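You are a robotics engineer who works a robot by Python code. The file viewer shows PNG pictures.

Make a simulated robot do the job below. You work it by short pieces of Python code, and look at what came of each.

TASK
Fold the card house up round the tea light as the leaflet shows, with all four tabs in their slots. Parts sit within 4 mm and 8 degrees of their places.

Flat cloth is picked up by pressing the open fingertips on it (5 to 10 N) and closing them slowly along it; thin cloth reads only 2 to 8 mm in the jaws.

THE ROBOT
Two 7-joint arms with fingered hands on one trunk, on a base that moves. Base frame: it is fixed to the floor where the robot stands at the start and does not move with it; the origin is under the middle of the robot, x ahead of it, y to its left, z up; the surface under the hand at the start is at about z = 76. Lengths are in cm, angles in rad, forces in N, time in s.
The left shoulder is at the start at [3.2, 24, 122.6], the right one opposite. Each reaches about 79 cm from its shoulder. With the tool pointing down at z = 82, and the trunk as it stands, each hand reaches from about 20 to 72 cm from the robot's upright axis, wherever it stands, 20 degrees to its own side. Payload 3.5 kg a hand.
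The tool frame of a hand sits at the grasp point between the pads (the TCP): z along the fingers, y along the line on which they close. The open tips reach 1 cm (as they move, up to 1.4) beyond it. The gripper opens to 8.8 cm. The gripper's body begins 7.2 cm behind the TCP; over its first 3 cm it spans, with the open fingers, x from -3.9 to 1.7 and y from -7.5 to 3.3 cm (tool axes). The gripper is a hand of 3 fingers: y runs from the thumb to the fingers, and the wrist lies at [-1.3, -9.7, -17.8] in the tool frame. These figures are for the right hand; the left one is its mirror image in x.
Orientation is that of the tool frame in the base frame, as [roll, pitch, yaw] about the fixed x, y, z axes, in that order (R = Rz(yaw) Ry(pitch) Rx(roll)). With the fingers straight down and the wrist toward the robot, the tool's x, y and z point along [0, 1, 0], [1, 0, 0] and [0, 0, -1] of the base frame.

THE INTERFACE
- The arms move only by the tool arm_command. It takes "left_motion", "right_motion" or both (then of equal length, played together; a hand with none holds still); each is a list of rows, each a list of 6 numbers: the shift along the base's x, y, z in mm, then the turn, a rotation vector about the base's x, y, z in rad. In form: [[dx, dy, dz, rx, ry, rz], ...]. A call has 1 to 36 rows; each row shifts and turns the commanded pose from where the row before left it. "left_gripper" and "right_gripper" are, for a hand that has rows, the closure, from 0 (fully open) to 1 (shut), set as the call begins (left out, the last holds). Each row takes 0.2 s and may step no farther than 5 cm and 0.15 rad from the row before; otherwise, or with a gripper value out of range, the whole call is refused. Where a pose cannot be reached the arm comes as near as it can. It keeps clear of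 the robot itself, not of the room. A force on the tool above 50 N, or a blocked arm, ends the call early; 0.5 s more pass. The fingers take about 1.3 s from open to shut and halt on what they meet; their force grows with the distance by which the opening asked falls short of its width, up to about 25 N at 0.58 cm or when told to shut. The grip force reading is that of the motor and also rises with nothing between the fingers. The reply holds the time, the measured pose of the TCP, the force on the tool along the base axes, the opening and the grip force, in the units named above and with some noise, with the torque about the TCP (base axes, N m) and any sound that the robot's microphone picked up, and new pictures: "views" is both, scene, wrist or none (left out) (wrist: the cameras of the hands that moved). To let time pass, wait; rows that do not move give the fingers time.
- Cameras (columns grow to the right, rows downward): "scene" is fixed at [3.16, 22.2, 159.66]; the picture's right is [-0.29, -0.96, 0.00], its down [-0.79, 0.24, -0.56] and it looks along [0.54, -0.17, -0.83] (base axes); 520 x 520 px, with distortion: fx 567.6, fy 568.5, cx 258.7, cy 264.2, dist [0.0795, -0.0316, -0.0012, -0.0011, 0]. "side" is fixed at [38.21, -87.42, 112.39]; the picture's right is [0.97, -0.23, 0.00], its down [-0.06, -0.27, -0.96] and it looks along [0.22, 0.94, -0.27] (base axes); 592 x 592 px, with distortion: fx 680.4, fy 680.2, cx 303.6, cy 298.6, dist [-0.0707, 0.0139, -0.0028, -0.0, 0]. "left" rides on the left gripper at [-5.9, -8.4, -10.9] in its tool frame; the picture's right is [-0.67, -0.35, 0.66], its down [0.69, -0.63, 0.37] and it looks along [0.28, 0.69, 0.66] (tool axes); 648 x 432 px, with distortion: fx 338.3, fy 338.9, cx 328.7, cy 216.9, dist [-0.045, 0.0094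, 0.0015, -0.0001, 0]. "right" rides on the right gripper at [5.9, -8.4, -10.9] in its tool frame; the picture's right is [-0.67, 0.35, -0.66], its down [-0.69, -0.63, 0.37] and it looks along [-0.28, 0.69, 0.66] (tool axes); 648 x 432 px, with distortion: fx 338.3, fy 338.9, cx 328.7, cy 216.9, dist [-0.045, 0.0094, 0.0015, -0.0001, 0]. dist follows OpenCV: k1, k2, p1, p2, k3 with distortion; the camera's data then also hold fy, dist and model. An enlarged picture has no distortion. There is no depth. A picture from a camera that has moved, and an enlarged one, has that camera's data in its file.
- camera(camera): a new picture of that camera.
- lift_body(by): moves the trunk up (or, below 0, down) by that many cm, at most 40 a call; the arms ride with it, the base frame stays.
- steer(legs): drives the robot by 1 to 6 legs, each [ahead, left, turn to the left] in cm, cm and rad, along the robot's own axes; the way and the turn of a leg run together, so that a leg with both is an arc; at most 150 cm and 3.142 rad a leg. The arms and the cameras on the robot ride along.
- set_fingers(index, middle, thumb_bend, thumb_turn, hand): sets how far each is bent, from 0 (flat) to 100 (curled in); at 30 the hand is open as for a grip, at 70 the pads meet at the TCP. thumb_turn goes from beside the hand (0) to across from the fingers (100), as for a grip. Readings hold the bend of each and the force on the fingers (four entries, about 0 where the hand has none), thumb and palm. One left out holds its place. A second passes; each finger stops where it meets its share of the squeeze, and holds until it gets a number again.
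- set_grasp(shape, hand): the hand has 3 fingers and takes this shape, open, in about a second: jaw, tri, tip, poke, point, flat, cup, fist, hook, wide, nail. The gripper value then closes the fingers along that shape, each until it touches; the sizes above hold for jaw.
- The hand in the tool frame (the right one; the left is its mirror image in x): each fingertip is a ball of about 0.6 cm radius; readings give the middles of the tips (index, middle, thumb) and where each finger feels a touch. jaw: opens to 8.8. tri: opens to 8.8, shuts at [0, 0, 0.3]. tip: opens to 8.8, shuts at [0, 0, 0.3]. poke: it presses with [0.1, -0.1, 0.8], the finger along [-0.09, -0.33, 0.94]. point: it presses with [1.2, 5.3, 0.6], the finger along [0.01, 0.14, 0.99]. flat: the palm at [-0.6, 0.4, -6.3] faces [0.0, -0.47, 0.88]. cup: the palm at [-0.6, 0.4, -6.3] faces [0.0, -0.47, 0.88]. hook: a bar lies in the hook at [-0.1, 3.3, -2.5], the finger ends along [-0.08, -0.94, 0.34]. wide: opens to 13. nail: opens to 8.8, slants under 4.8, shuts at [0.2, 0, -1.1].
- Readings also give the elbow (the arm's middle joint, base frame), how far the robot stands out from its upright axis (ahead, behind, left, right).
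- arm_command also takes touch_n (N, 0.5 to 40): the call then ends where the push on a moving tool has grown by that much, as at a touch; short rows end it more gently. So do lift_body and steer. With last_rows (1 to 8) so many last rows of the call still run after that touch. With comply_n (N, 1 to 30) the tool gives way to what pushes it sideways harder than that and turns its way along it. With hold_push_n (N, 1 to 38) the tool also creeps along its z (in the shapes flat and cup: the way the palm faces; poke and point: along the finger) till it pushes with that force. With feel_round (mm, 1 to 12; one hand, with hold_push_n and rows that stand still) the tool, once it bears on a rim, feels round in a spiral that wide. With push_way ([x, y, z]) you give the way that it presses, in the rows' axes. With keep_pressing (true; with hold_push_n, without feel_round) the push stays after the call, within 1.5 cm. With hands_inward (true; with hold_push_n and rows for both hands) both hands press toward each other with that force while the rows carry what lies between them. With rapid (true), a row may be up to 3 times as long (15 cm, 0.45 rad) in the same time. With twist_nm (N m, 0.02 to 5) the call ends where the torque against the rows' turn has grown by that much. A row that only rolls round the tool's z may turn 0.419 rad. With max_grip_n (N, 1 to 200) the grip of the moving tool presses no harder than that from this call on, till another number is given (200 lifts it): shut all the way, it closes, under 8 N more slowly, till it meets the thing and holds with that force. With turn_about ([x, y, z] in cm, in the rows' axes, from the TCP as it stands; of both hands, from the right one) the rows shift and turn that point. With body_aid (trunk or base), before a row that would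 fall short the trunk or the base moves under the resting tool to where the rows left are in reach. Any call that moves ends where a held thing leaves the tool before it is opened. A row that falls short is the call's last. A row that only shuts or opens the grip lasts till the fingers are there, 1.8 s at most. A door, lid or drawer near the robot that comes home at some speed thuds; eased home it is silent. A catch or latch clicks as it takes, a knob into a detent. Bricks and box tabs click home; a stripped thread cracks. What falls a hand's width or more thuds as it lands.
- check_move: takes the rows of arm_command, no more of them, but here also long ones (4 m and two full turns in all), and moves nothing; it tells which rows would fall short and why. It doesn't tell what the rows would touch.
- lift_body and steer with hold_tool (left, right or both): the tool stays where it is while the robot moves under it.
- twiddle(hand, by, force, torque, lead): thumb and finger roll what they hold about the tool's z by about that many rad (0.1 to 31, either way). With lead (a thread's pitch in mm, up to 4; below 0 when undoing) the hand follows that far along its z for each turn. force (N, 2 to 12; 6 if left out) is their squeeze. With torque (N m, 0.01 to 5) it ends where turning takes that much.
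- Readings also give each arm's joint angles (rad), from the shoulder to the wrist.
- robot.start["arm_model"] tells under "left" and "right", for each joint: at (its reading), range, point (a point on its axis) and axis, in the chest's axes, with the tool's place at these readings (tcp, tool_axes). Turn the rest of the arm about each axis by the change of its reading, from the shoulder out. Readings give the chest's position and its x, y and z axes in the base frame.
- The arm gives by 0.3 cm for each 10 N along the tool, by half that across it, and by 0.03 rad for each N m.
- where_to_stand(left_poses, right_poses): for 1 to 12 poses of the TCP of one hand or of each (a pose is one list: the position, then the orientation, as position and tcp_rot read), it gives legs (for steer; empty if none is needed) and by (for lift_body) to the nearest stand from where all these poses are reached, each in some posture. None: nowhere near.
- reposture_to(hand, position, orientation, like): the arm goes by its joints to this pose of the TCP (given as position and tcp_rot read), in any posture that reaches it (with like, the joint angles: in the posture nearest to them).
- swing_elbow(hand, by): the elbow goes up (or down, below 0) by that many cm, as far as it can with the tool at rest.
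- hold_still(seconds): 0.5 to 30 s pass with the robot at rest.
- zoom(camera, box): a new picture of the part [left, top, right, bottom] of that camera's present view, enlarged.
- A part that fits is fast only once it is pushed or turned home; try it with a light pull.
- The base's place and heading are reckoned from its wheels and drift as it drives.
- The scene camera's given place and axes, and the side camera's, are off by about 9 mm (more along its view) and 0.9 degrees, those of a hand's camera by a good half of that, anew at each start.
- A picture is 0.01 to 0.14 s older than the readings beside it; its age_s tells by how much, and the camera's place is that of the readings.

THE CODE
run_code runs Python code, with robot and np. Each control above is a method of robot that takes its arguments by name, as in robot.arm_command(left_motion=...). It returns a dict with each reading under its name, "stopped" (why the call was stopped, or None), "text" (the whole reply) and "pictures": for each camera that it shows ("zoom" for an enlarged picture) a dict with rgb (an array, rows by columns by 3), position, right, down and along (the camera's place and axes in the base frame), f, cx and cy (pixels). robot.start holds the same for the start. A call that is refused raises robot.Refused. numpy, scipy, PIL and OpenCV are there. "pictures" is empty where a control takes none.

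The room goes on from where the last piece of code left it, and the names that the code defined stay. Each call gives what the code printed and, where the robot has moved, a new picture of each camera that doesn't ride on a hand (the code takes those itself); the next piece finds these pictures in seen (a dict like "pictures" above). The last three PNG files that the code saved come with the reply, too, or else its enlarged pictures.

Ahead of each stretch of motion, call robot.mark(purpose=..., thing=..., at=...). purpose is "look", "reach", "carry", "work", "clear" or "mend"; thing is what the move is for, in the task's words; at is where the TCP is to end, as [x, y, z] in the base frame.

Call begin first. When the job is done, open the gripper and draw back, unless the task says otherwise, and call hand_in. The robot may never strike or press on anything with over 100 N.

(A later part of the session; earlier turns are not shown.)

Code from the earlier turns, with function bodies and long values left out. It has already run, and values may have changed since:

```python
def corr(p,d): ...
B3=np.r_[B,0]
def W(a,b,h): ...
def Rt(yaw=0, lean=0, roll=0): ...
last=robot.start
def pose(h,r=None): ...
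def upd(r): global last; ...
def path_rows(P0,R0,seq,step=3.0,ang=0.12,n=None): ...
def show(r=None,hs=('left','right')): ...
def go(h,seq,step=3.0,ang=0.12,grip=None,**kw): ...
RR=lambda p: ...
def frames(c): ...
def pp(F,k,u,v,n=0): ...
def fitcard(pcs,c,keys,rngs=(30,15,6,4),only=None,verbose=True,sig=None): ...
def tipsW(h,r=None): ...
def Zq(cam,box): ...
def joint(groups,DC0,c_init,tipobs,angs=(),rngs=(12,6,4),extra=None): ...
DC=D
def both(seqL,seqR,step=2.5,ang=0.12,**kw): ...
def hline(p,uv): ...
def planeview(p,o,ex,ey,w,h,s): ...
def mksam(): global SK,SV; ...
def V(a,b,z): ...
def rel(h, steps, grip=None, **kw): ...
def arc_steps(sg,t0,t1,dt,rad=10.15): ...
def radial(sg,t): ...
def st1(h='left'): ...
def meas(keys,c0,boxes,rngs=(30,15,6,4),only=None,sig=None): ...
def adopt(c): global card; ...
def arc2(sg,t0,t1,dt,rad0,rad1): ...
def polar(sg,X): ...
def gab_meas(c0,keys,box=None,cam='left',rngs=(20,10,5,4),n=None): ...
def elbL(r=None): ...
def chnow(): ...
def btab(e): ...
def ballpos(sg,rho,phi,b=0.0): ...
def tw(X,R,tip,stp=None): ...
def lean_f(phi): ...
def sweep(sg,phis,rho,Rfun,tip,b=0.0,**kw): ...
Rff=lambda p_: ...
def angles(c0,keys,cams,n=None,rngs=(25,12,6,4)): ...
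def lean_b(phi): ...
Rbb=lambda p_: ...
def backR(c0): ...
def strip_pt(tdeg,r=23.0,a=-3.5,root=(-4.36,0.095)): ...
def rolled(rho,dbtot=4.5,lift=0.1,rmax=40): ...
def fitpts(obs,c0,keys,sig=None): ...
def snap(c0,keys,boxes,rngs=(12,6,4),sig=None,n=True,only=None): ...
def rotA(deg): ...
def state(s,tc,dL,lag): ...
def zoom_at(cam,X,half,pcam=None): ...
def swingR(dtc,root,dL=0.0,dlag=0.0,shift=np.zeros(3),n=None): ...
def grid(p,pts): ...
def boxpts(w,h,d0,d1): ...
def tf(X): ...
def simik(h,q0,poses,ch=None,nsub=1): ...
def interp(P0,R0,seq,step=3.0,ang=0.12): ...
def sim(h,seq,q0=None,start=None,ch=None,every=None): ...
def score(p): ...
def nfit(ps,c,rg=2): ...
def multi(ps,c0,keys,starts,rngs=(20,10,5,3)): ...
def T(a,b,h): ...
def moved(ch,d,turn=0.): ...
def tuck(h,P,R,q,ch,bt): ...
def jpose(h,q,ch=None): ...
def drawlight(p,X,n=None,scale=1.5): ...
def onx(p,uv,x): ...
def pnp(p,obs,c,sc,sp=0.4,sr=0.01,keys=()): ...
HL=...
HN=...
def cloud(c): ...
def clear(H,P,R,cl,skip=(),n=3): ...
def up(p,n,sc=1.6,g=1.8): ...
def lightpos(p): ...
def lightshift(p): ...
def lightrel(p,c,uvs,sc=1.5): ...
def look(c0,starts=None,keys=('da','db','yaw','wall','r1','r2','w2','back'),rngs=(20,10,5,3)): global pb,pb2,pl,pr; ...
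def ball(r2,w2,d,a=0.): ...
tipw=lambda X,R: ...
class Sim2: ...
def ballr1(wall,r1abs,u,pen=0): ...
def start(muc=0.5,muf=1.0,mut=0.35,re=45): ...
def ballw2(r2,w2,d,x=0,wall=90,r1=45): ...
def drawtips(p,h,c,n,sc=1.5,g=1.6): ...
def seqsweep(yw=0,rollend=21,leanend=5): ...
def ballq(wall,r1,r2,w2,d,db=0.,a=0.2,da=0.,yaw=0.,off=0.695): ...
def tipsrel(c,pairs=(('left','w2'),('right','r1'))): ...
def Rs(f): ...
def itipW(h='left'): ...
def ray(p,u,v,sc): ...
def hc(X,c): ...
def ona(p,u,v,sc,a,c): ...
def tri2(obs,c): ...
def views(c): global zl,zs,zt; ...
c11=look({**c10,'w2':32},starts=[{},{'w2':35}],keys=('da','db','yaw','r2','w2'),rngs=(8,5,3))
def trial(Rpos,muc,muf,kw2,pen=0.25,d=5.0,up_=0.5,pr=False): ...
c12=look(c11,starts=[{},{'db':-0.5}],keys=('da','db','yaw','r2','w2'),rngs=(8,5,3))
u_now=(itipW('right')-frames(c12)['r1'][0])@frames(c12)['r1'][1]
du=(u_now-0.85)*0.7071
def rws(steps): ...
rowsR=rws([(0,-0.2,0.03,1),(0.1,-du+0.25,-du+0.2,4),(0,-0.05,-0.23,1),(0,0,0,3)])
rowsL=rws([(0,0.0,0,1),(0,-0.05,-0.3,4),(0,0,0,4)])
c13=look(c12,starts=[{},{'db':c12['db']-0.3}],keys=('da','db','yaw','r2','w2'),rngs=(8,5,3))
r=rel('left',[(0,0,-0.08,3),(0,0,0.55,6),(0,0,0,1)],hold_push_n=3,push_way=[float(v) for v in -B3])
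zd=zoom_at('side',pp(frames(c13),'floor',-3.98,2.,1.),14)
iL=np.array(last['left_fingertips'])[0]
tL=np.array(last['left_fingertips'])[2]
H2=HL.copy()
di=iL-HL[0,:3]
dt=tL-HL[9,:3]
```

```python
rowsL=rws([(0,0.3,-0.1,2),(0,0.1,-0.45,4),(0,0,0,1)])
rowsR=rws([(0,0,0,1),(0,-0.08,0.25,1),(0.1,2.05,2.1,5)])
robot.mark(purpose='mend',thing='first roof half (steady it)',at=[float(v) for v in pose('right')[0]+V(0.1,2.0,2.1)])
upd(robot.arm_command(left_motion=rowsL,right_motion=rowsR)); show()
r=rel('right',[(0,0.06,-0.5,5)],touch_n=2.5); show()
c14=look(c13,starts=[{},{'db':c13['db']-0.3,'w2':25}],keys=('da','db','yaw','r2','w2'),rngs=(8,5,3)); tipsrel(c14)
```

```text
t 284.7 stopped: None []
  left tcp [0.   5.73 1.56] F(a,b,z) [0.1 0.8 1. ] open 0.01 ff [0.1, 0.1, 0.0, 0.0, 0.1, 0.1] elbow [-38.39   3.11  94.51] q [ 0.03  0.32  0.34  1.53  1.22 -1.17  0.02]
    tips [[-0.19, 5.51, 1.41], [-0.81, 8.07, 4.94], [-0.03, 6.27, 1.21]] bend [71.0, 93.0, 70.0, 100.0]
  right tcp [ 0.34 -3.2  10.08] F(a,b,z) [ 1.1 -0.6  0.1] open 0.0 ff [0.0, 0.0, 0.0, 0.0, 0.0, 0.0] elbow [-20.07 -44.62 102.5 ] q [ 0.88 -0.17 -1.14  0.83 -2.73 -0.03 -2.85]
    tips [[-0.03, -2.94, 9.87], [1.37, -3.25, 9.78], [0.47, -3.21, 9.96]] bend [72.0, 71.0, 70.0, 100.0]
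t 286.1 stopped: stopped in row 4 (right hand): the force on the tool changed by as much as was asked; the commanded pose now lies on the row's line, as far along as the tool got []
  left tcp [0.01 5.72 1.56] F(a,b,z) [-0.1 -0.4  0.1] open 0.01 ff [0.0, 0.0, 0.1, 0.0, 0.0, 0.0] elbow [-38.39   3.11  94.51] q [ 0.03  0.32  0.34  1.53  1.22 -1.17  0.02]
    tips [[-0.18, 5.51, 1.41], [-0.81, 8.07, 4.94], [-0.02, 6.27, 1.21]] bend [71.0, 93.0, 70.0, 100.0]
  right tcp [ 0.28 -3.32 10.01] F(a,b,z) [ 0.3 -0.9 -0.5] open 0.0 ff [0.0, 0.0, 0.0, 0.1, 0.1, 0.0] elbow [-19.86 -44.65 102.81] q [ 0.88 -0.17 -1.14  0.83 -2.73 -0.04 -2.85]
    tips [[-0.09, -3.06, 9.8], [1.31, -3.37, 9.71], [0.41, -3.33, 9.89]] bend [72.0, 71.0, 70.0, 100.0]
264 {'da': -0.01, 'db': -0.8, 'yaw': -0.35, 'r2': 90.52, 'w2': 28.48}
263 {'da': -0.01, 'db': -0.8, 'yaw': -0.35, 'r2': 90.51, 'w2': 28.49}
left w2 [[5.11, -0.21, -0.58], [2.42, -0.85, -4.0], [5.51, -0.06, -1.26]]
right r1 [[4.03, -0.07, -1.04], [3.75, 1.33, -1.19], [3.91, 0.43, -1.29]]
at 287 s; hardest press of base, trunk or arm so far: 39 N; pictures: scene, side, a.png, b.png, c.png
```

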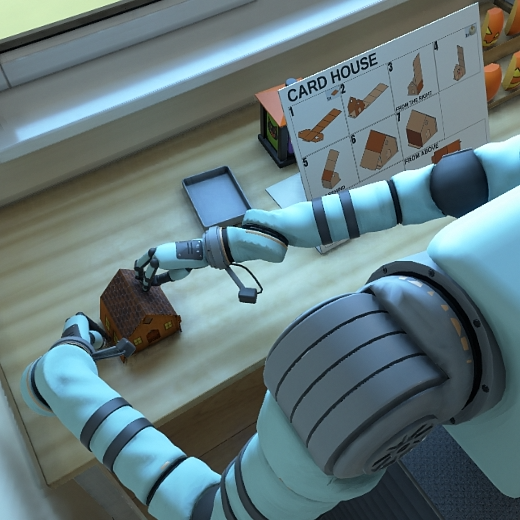

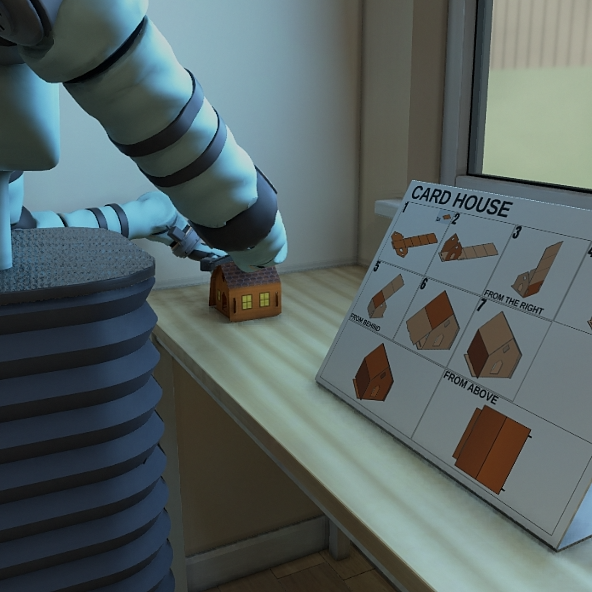

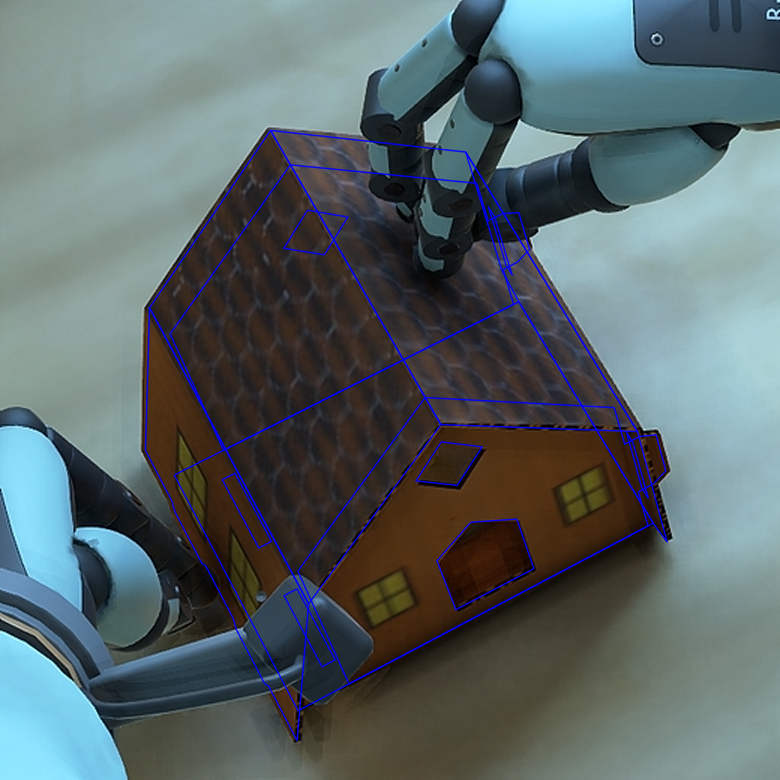

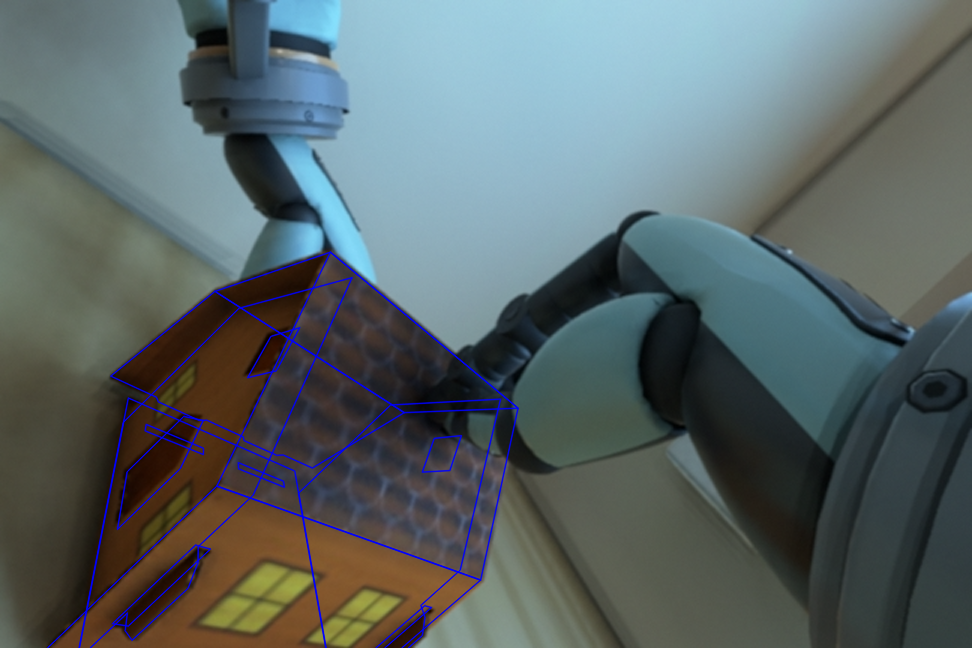

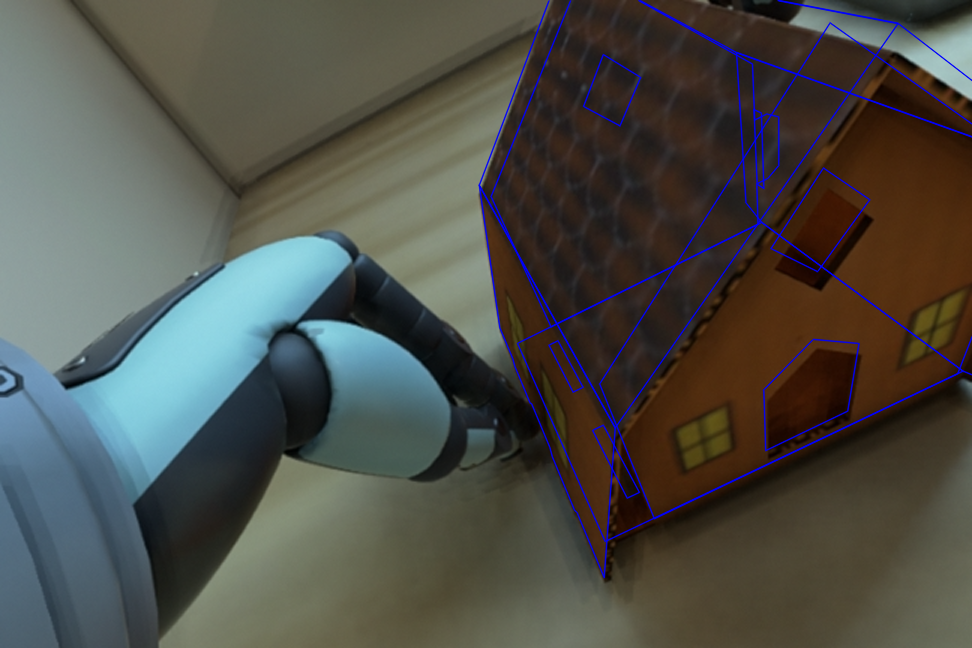

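```python
iL=np.array(last['left_fingertips'])[0]; RE=Rt(15,5,24)
PL,RL=pose('left'); tgt=(W(0.0,8.3,1.35)-RE@iL,RE)
rowsL=[[0.]*6]+path_rows(PL,RL,[tgt],step=0.45)+[[0.]*6]*3
rowsR=rws([(0,0.03,-0.18,1)])+[[0.]*6]*(len(rowsL)-1)
robot.mark(purpose='mend',thing='last wall',at=[float(v) for v in tgt[0]])
upd(robot.arm_command(left_motion=rowsL,right_motion=rowsR)); show()
c15=look({**c14,'r2':82,'w2':18},starts=[{},{'r2':76,'w2':24},{'r2':88,'w2':12},{'r2':72,'w2':22}],keys=('da','db','yaw','r2','w2'),rngs=(15,8,5,3)); tipsrel(c15)
Fk=frames(c15); print('edge',np.round(hc(pp(Fk,'w2',5.88,0.,0.),c15),2),'index',np.round(hc(itipW(),c15),2))
zt=zoom_at('left',itipW(),70); up(zt,'c.png',1.5,2.2)
```

```text
t 289.5 stopped: None []
  left tcp [0.14 8.62 1.26] F(a,b,z) [-0.4 -0.1  0.4] open 0.01 ff [0.0, 0.1, 0.0, 0.0, 0.0, 0.0] elbow [-39.21   2.25  93.87] q [ 0.02  0.29  0.4   1.54  1.1  -1.09  0.13]
    tips [[-0.0, 8.37, 1.12], [-1.14, 10.82, 4.59], [0.0, 9.14, 0.9]] bend [71.0, 93.0, 70.0, 100.0]
  right tcp [ 0.34 -3.27  9.94] F(a,b,z) [-0.3 -1.3  3.7] open 0.0 ff [0.1, 0.0, 0.1, 0.1, 0.0, 0.0] elbow [-19.73 -44.74 102.97] q [ 0.88 -0.17 -1.15  0.82 -2.72 -0.04 -2.85]
    tips [[-0.04, -3.01, 9.73], [1.36, -3.32, 9.64], [0.47, -3.28, 9.82]] bend [72.0, 71.0, 70.0, 100.0]
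281 {'da': -0.15, 'db': -0.7, 'yaw': -0.8, 'r2': 75.74, 'w2': 21.33}
281 {'da': -0.14, 'db': -0.69, 'yaw': -0.63, 'r2': 75.93, 'w2': 20.67}
281 {'da': -0.15, 'db': -0.7, 'yaw': -0.79, 'r2': 75.74, 'w2': 21.33}
left w2 [[7.27, 0.02, 0.91], [6.03, -1.15, -3.14], [7.92, 0.02, 0.43]]
right r1 [[3.95, 0.14, -1.02], [3.68, 1.55, -1.17], [3.83, 0.65, -1.27]]
edge [0.   8.94 2.65] index [0.02 9.07 0.99]
at 293 s; hardest press of base, trunk or arm so far: 39 N; pictures: scene, side, a.png, b.png, c.png
```

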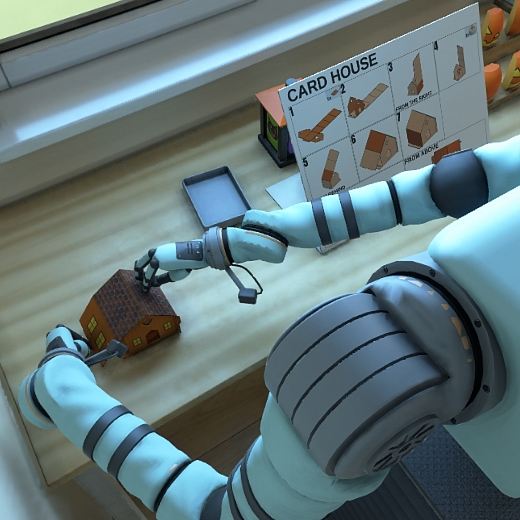

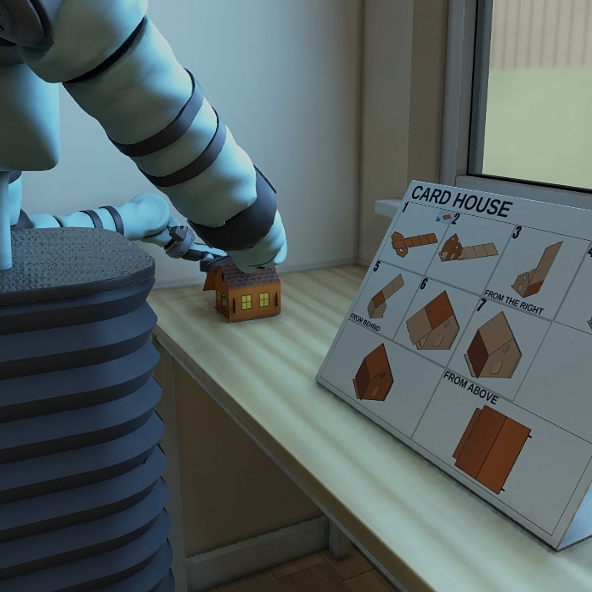

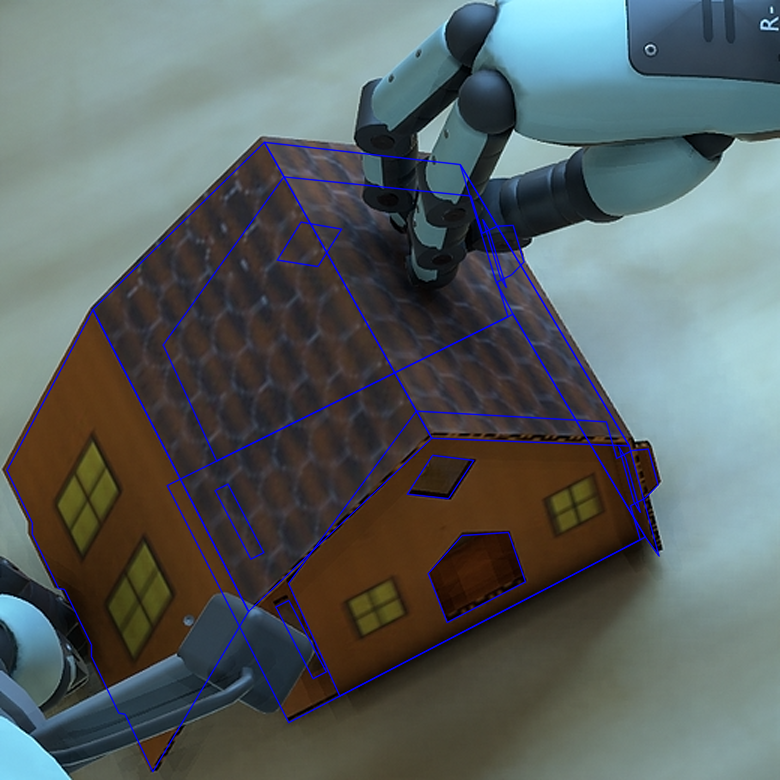

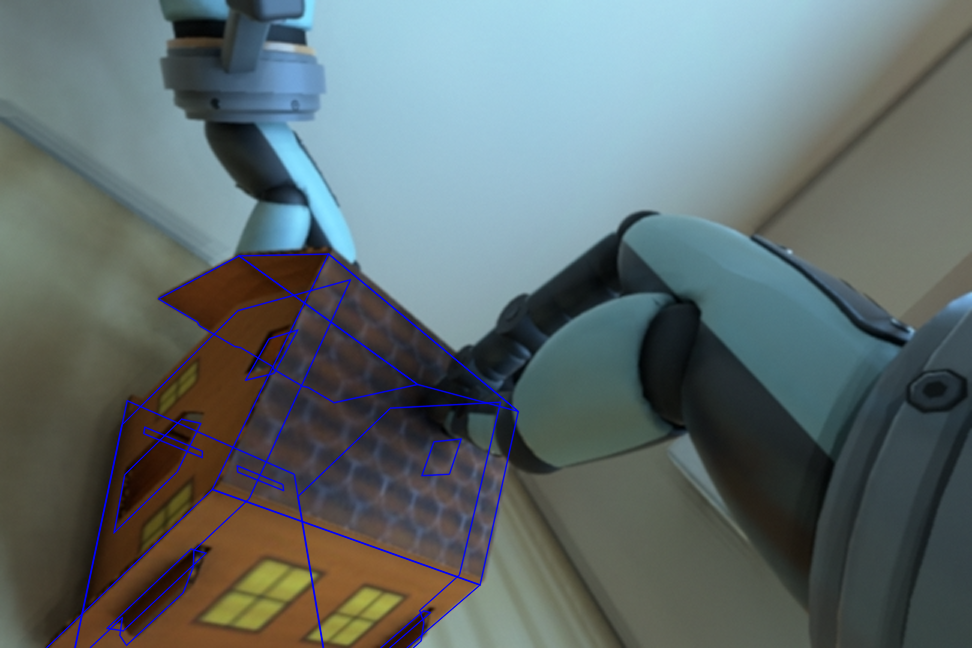

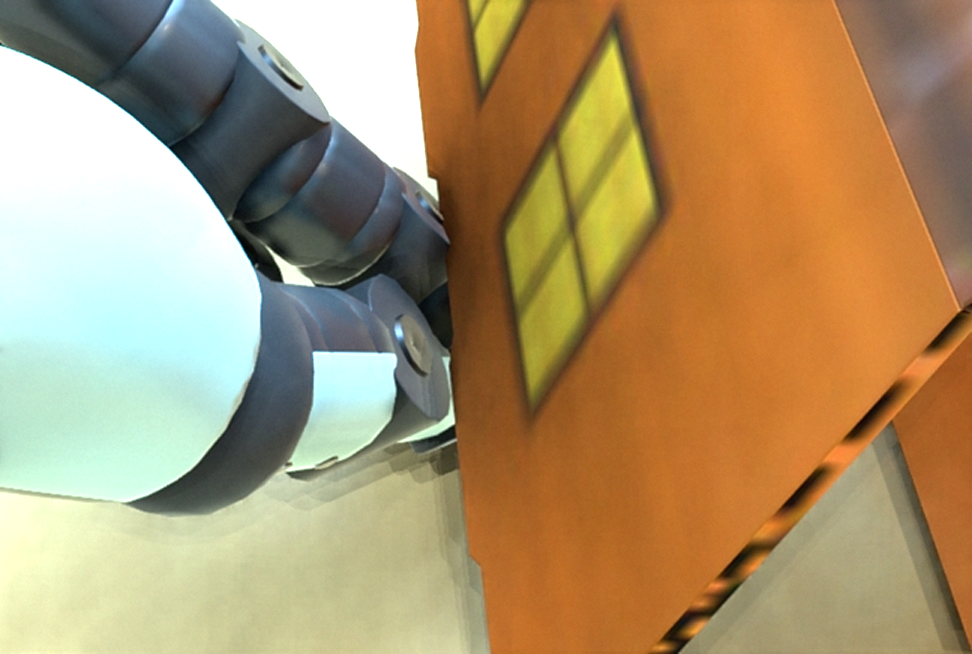

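```python
robot.mark(purpose='work',thing='last wall (crease it)',at=[float(v) for v in pose('left')[0]+V(0,-1.65,0.08)])
r=rel('left',[(0,-1.65,0.08,5)],touch_n=5); show()
c16=look({**c15,'r2':66,'w2':52},starts=[{},{'r2':72,'w2':46},{'r2':78,'w2':38},{'r2':85,'w2':30}],keys=('da','db','yaw','r2','w2'),rngs=(15,8,5,3)); tipsrel(c16)
Fk=frames(c16); print('edge',np.round(hc(pp(Fk,'w2',5.88,0.,0.),c16),2),'index',np.round(hc(itipW(),c16),2))
zt=zoom_at('left',itipW()+V(0,-1,1),90); up(zt,'c.png',1.5,2.2)
```

```text
t 294.3 stopped: None []
  left tcp [0.1  6.92 1.58] F(a,b,z) [-0.4  1.7 -1.8] open 0.01 ff [0.1, 0.1, 0.0, 0.0, 0.0, 0.0] elbow [-39.35   1.48  93.69] q [ 0.01  0.26  0.38  1.58  1.05 -1.09  0.17]
    tips [[0.08, 6.65, 1.49], [-1.18, 9.13, 4.91], [-0.04, 7.45, 1.22]] bend [71.0, 93.0, 70.0, 100.0]
  right tcp [ 0.34 -3.26  9.93] F(a,b,z) [-0.7 -1.6  2.8] open 0.0 ff [0.1, 0.1, 0.1, 0.0, 0.0, 0.0] elbow [-19.73 -44.74 102.97] q [ 0.88 -0.17 -1.15  0.82 -2.72 -0.04 -2.85]
    tips [[-0.03, -3.0, 9.72], [1.36, -3.31, 9.63], [0.47, -3.27, 9.81]] bend [72.0, 71.0, 70.0, 100.0]
295 {'da': -0.16, 'db': -0.67, 'yaw': -0.78, 'r2': 69.64, 'w2': 50.11}
294 {'da': -0.16, 'db': -0.67, 'yaw': -0.78, 'r2': 69.66, 'w2': 50.1}
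294 {'da': -0.16, 'db': -0.67, 'yaw': -0.78, 'r2': 69.66, 'w2': 50.1}
left w2 [[6.73, 0.14, 0.08], [4.07, -1.16, -3.19], [7.19, 0.01, -0.62]]
right r1 [[3.93, 0.16, -1.03], [3.65, 1.56, -1.18], [3.8, 0.66, -1.28]]
edge [-0.    7.18  2.2 ] index [0.14 7.32 1.36]
at 297 s; hardest press of base, trunk or arm so far: 39 N; pictures: scene, side, a.png, b.png, c.png
```

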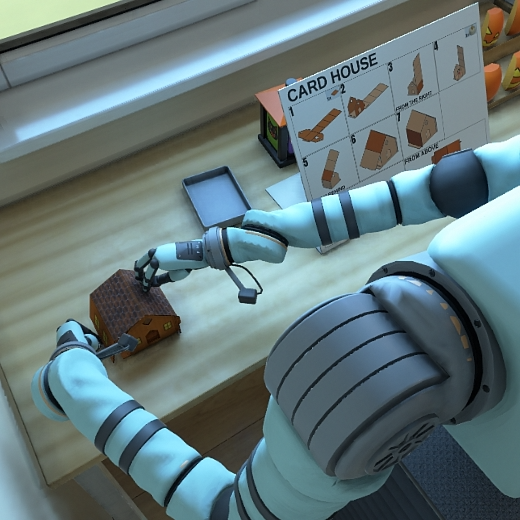

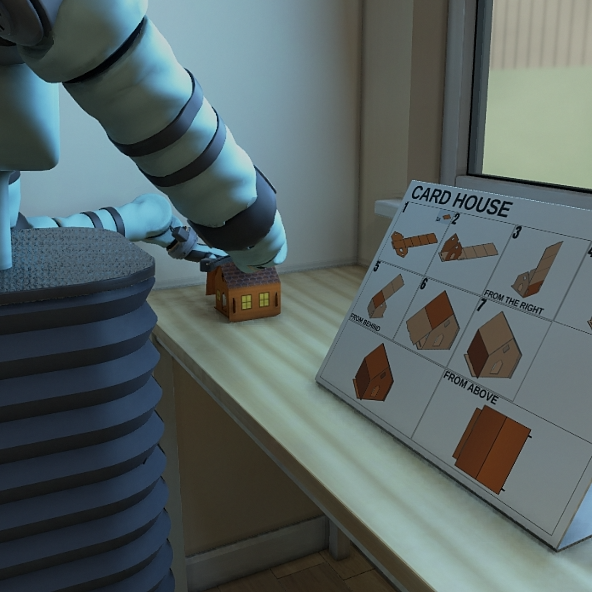

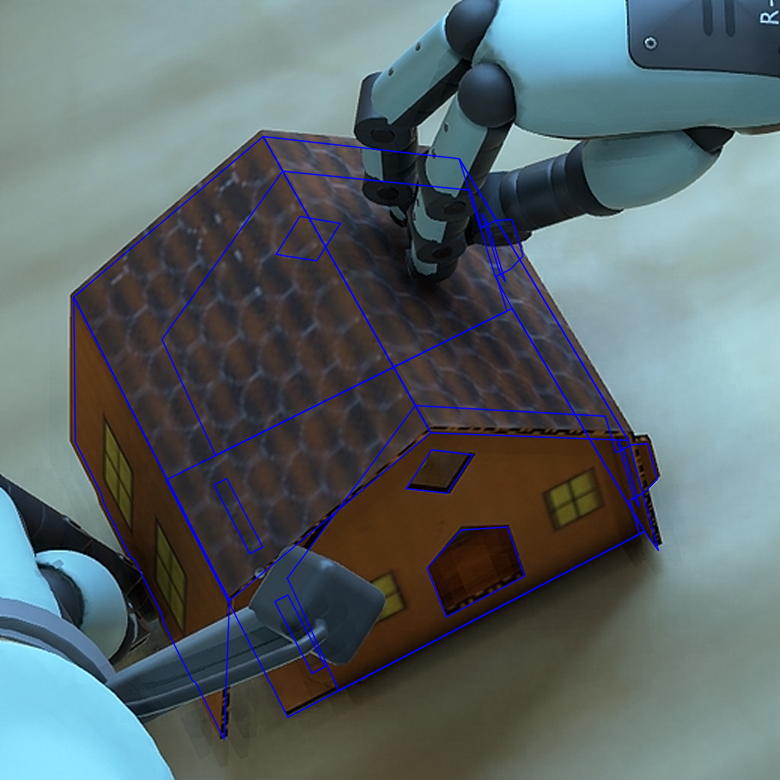

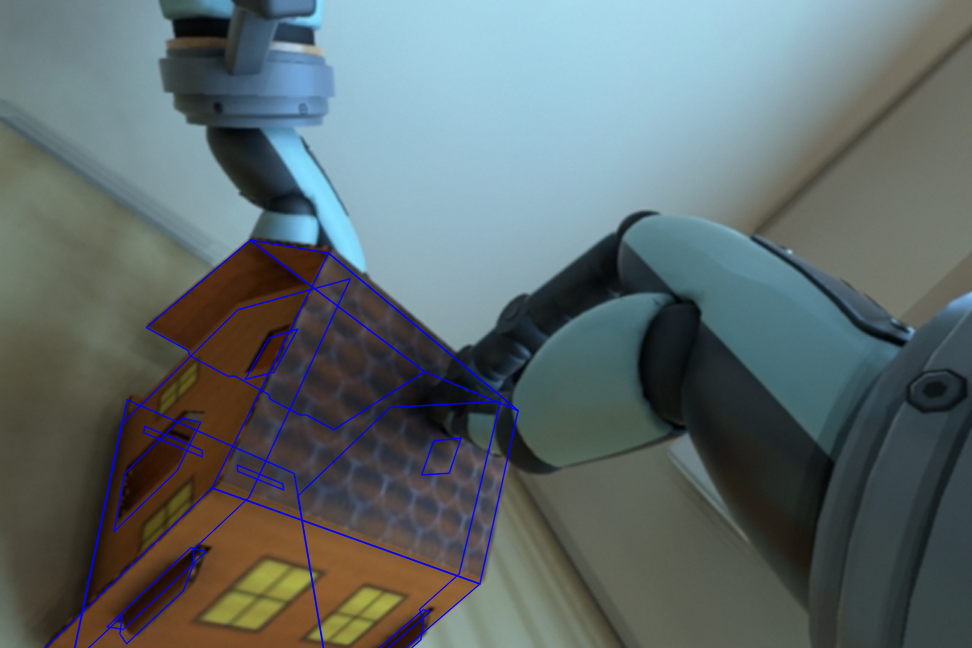

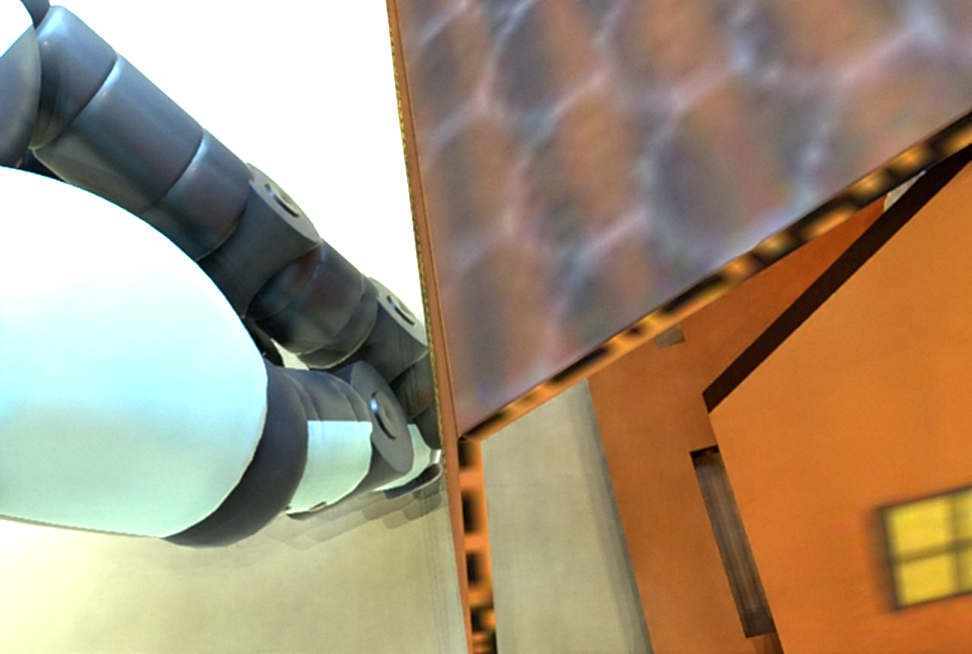

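```python
iL=np.array(last['left_fingertips'])[0]
robot.mark(purpose='work',thing='last wall (crease it)',at=[float(v) for v in pose('left')[0]+V(0,-0.28,0.15)])
r=rel('left',[(0,-0.28,0.15,2),(0,0,0,2)]); show(hs=('left',))
pr_=corr(robot.camera(camera='right')['pictures']['right'],DC['right'])
I0=itipW(); RF=Rt(13,5,19)
seq=[(I0+V(0,1.6,-0.1)-RE@iL,RE),(W(-0.1,9.5,3.0)-RF@iL,RF)]
sim('left',seq)
robot.mark(purpose='reach',thing='last wall',at=[float(v) for v in seq[-1][0]])
r=go('left',seq,step=0.6); show()
cmax=multi([pr_],{**c16,'w2':55},['r2','w2'],[{},{'r2':66}],rngs=(8,5,3))
c17=look({**c16,'r2':68,'w2':34},starts=[{},{'r2':74,'w2':34},{'r2':62,'w2':30},{'r2':70,'w2':40}],keys=('da','db','yaw','r2','w2'),rngs=(15,8,5,3)); tipsrel(c17)
Fk=frames(c17); print('edge',np.round(hc(pp(Fk,'w2',5.88,0.,0.),c17),2),'index',np.round(hc(itipW(),c17),2))
```

```text
t 298.5 stopped: None []
  left tcp [0.03 6.59 1.8 ] F(a,b,z) [ 0.2  0.3 -1. ] open 0.01 ff [0.0, 0.1, 0.0, 0.0, 0.0, 0.0] elbow [-39.6    1.28  93.77] q [ 0.    0.26  0.38  1.6   1.04 -1.1   0.18]
    tips [[0.01, 6.32, 1.71], [-1.25, 8.79, 5.13], [-0.11, 7.11, 1.44]] bend [71.0, 93.0, 70.0, 100.0]
  tcp [0.  8.2 1.7] q [ 0.02  0.29  0.39  1.54  1.09 -1.09  0.15] elbow_t [-38.8   2.1  18.1] wrist_t [-12.4  13.3  16.5] err 0.0
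  tcp [-0.1  9.8  3.1] q [ 0.02  0.33  0.39  1.59  1.05 -1.15  0.18] elbow_t [-38.7   3.2  18.5] wrist_t [-12.   13.9  18.6] err 0.0
t 300.6 stopped: None []
  left tcp [-0.05  9.85  3.09] F(a,b,z) [-0.4  0.1  0.5] open 0.01 ff [0.1, 0.0, 0.1, 0.1, 0.0, 0.1] elbow [-39.29   3.53  94.39] q [ 0.01  0.33  0.38  1.6   1.06 -1.15  0.19]
    tips [[-0.08, 9.59, 2.98], [-1.2, 11.82, 6.61], [-0.18, 10.41, 2.77]] bend [71.0, 93.0, 70.0, 100.0]
  right tcp [ 0.33 -3.27  9.89] F(a,b,z) [-0.2 -1.3  0.8] open 0.0 ff [0.0, 0.1, 0.0, 0.0, 0.0, 0.0] elbow [-20.   -44.73 102.42] q [ 0.89 -0.17 -1.15  0.82 -2.72 -0.04 -2.85]
    tips [[-0.05, -3.01, 9.68], [1.35, -3.32, 9.59], [0.46, -3.28, 9.77]] bend [72.0, 71.0, 70.0, 100.0]
92 {'r2': 70.17, 'w2': 52.92}
92 {'r2': 70.17, 'w2': 52.92}
318 {'da': -0.15, 'db': -0.62, 'yaw': -0.73, 'r2': 71.81, 'w2': 34.59}
314 {'da': -0.15, 'db': -0.62, 'yaw': -0.73, 'r2': 71.8, 'w2': 34.59}
314 {'da': -0.15, 'db': -0.62, 'yaw': -0.73, 'r2': 71.79, 'w2': 34.61}
left w2 [[6.46, -0.06, -1.81], [4.32, -1.21, -5.48], [7.02, -0.17, -2.42]]
right r1 [[3.86, 0.13, -1.05], [3.58, 1.54, -1.19], [3.73, 0.64, -1.3]]
edge [0.   8.35 2.5 ] index [-0.06 10.21  2.85]
at 302 s; hardest press of base, trunk or arm so far: 39 N; pictures: scene, side, a.png, b.png, c.png
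```

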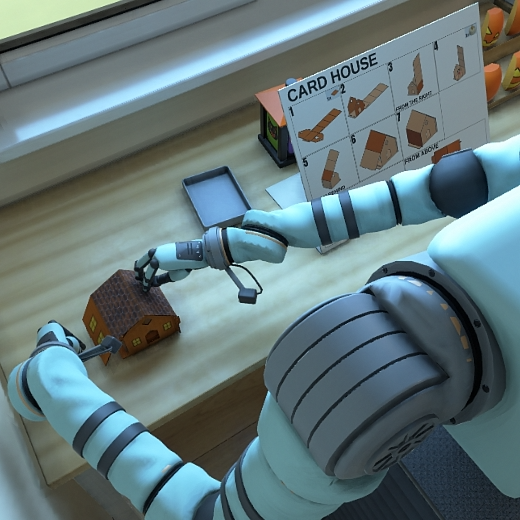

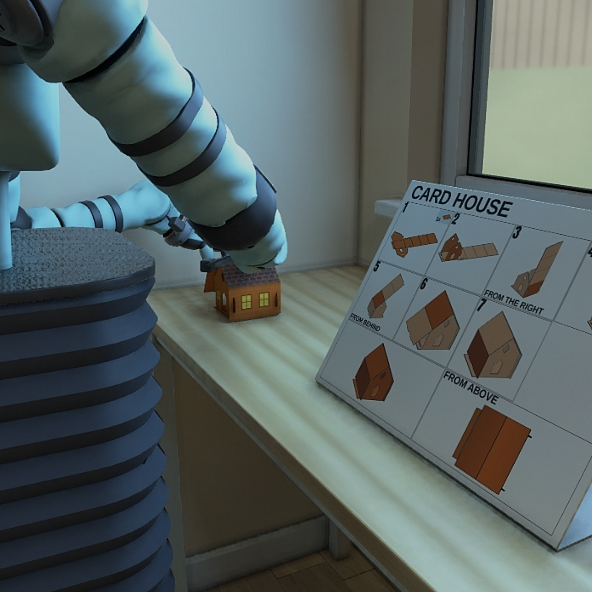

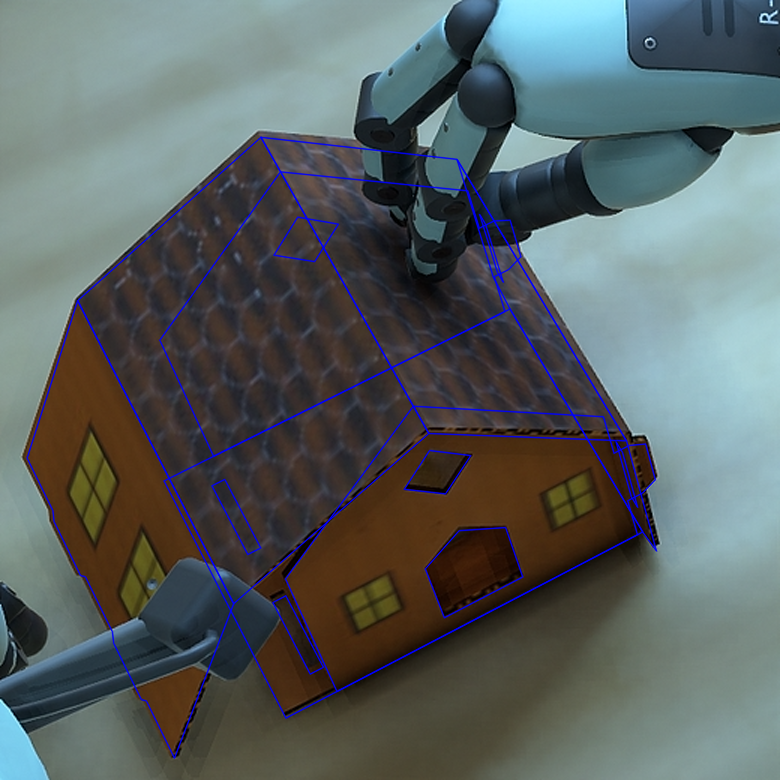

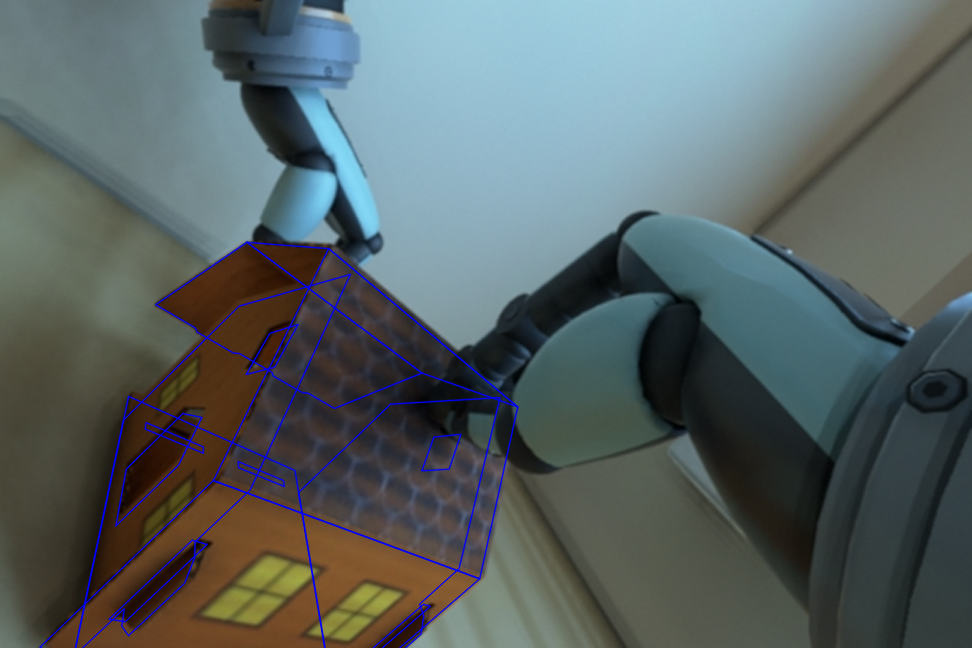

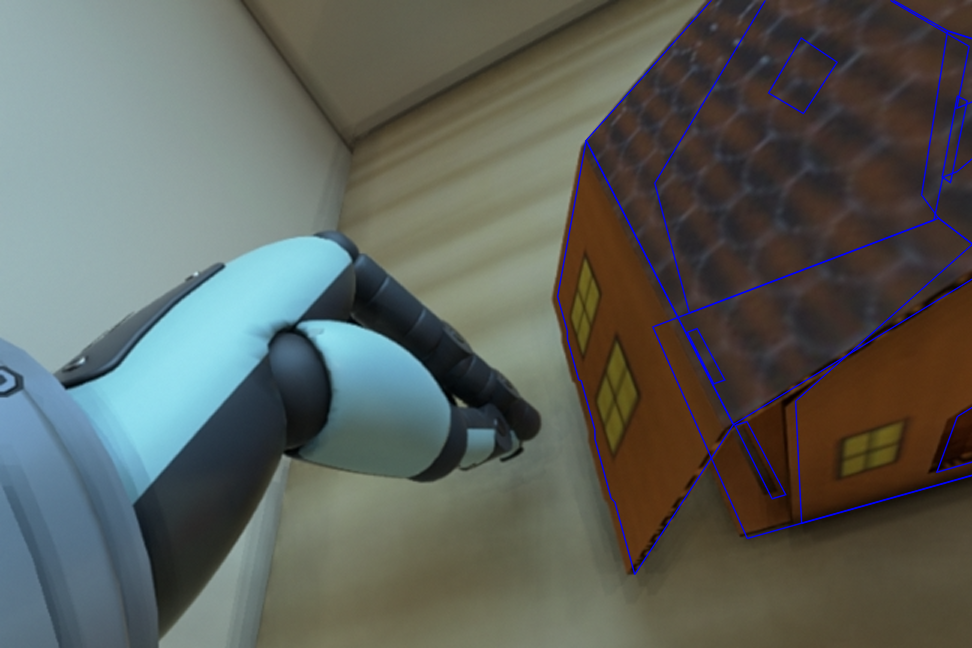

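```python
iL=np.array(last['left_fingertips'])[0]; RG=Rt(11,5,21)
kw=dict(db=-0.62,da=-0.15,yaw=-0.73,a=0.0)
STS=[((89.8,45.3,71.8,34.6,4.9),1.0,RF),((89.8,45.3,72.5,35,4.7),0.62,RF),((89.8,45.3,78,37,4.6),0.62,RG),((89.8,45.3,84,39.5,4.5),0.62,RG),((89.8,45.3,87.5,42.5,4.4),0.62,RG)]
seq=[(ballq(*s_,off=o_,**kw)-R_@iL,R_) for s_,o_,R_ in STS]
sim('left',seq)
print(clear(H2,*seq[-1],cloud({**c17,'r2':87.5,'w2':42.5}),n=6))
Xe=ballq(89.8,45.3,90,45,4.4,off=0.62,**kw); print(clear(H2,Xe-RG@iL,RG,cloud({**c17,'r2':90,'w2':45}),n=6))
robot.mark(purpose='work',thing='last wall',at=[float(v) for v in seq[-1][0]])
r=go('left',seq,step=0.6,touch_n=4); show()
c18=look({**c17,'r2':88,'w2':42},starts=[{},{'r2':85,'w2':44},{'r2':90,'w2':38}],keys=('da','db','yaw','r2','w2'),rngs=(10,8,5,3)); tipsrel(c18)
Fk=frames(c18); print('tab',np.round(hc(pp(Fk,'w2',6.08,0.,0.),c18),2),'index',np.round(hc(itipW(),c18),2))
views(c18); zd=zoom_at('side',pp(frames(c18),'floor',-3.98,2.,1.),14); up(zd,'b.png',1.3,2.4)
```

```text
tcp [-0.   8.4  4.1] q [ 0.01  0.31  0.37  1.65  1.02 -1.18  0.25] elbow_t [-38.9   2.7  18.3] wrist_t [-12.   12.6  19.6] err 0.0
  tcp [-0.   7.9  3.9] q [ 0.01  0.3   0.36  1.66  1.   -1.18  0.25] elbow_t [-39.    2.4  18.2] wrist_t [-12.   12.   19.4] err 0.01
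  tcp [-0.   7.   3.2] q [ 0.01  0.31  0.35  1.62  1.07 -1.16  0.19] elbow_t [-39.    2.5  18.2] wrist_t [-11.9  12.2  18.4] err 0.0
  tcp [-0.   6.   2.5] q [ 0.01  0.28  0.34  1.62  1.04 -1.14  0.19] elbow_t [-39.1   1.7  18. ] wrist_t [-11.9  11.1  17.7] err 0.0
  tcp [-0.   5.2  2.2] q [ 0.01  0.27  0.33  1.62  1.02 -1.13  0.19] elbow_t [-39.1   1.2  17.8] wrist_t [-11.9  10.4  17.4] err 0.0
itip-w2 -0.1, iDIP-w2 0.4, tIP-w2 0.7, ttip-w2 0.7, iPIP-w2 1.1, tMCP-w2 1.1
itip-w2 -0.1, iDIP-w2 0.3, tIP-w2 0.6, ttip-floor 0.7, iPIP-w2 0.8, then-w2 0.8
t 305.3 stopped: stopped in row 11 (left hand): the force on the tool changed by as much as was asked; the commanded pose now lies on the row's line, as far along as the tool got []
  left tcp [-0.04  5.38  2.28] F(a,b,z) [-0.   1.8  0.5] open 0.01 ff [0.1, 0.0, 0.0, 0.1, 0.1, 0.0] elbow [-39.92   1.24  93.66] q [ 0.    0.26  0.34  1.64  1.01 -1.13  0.19]
    tips [[-0.08, 5.11, 2.17], [-1.14, 7.47, 5.74], [-0.15, 5.93, 1.95]] bend [71.0, 93.0, 70.0, 100.0]
  right tcp [ 0.33 -3.3   9.91] F(a,b,z) [ 0.3 -2.1  3. ] open 0.0 ff [0.0, 0.1, 0.1, 0.0, 0.0, 0.0] elbow [-20.01 -44.53 102.54] q [ 0.89 -0.17 -1.15  0.82 -2.72 -0.05 -2.84]
    tips [[-0.1, -3.17, 9.59], [1.35, -3.35, 9.61], [0.46, -3.31, 9.79]] bend [72.0, 71.0, 70.0, 100.0]
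265 {'da': -0.15, 'db': -0.69, 'yaw': -0.59, 'r2': 89.75, 'w2': 32.87}
265 {'da': -0.15, 'db': -0.69, 'yaw': -0.59, 'r2': 89.75, 'w2': 32.86}
265 {'da': -0.15, 'db': -0.69, 'yaw': -0.59, 'r2': 89.75, 'w2': 32.87}
left w2 [[4.25, 0.01, -0.5], [1.27, -1.07, -3.55], [4.65, -0.07, -1.25]]
right r1 [[3.73, 0.07, -1.05], [3.63, 1.53, -1.18], [3.78, 0.63, -1.28]]
tab [0.   5.7  0.16] index [0.01 5.8  2.05]
at 311 s; hardest press of base, trunk or arm so far: 39 N; pictures: scene, side, a.png, c.png, b.png
```

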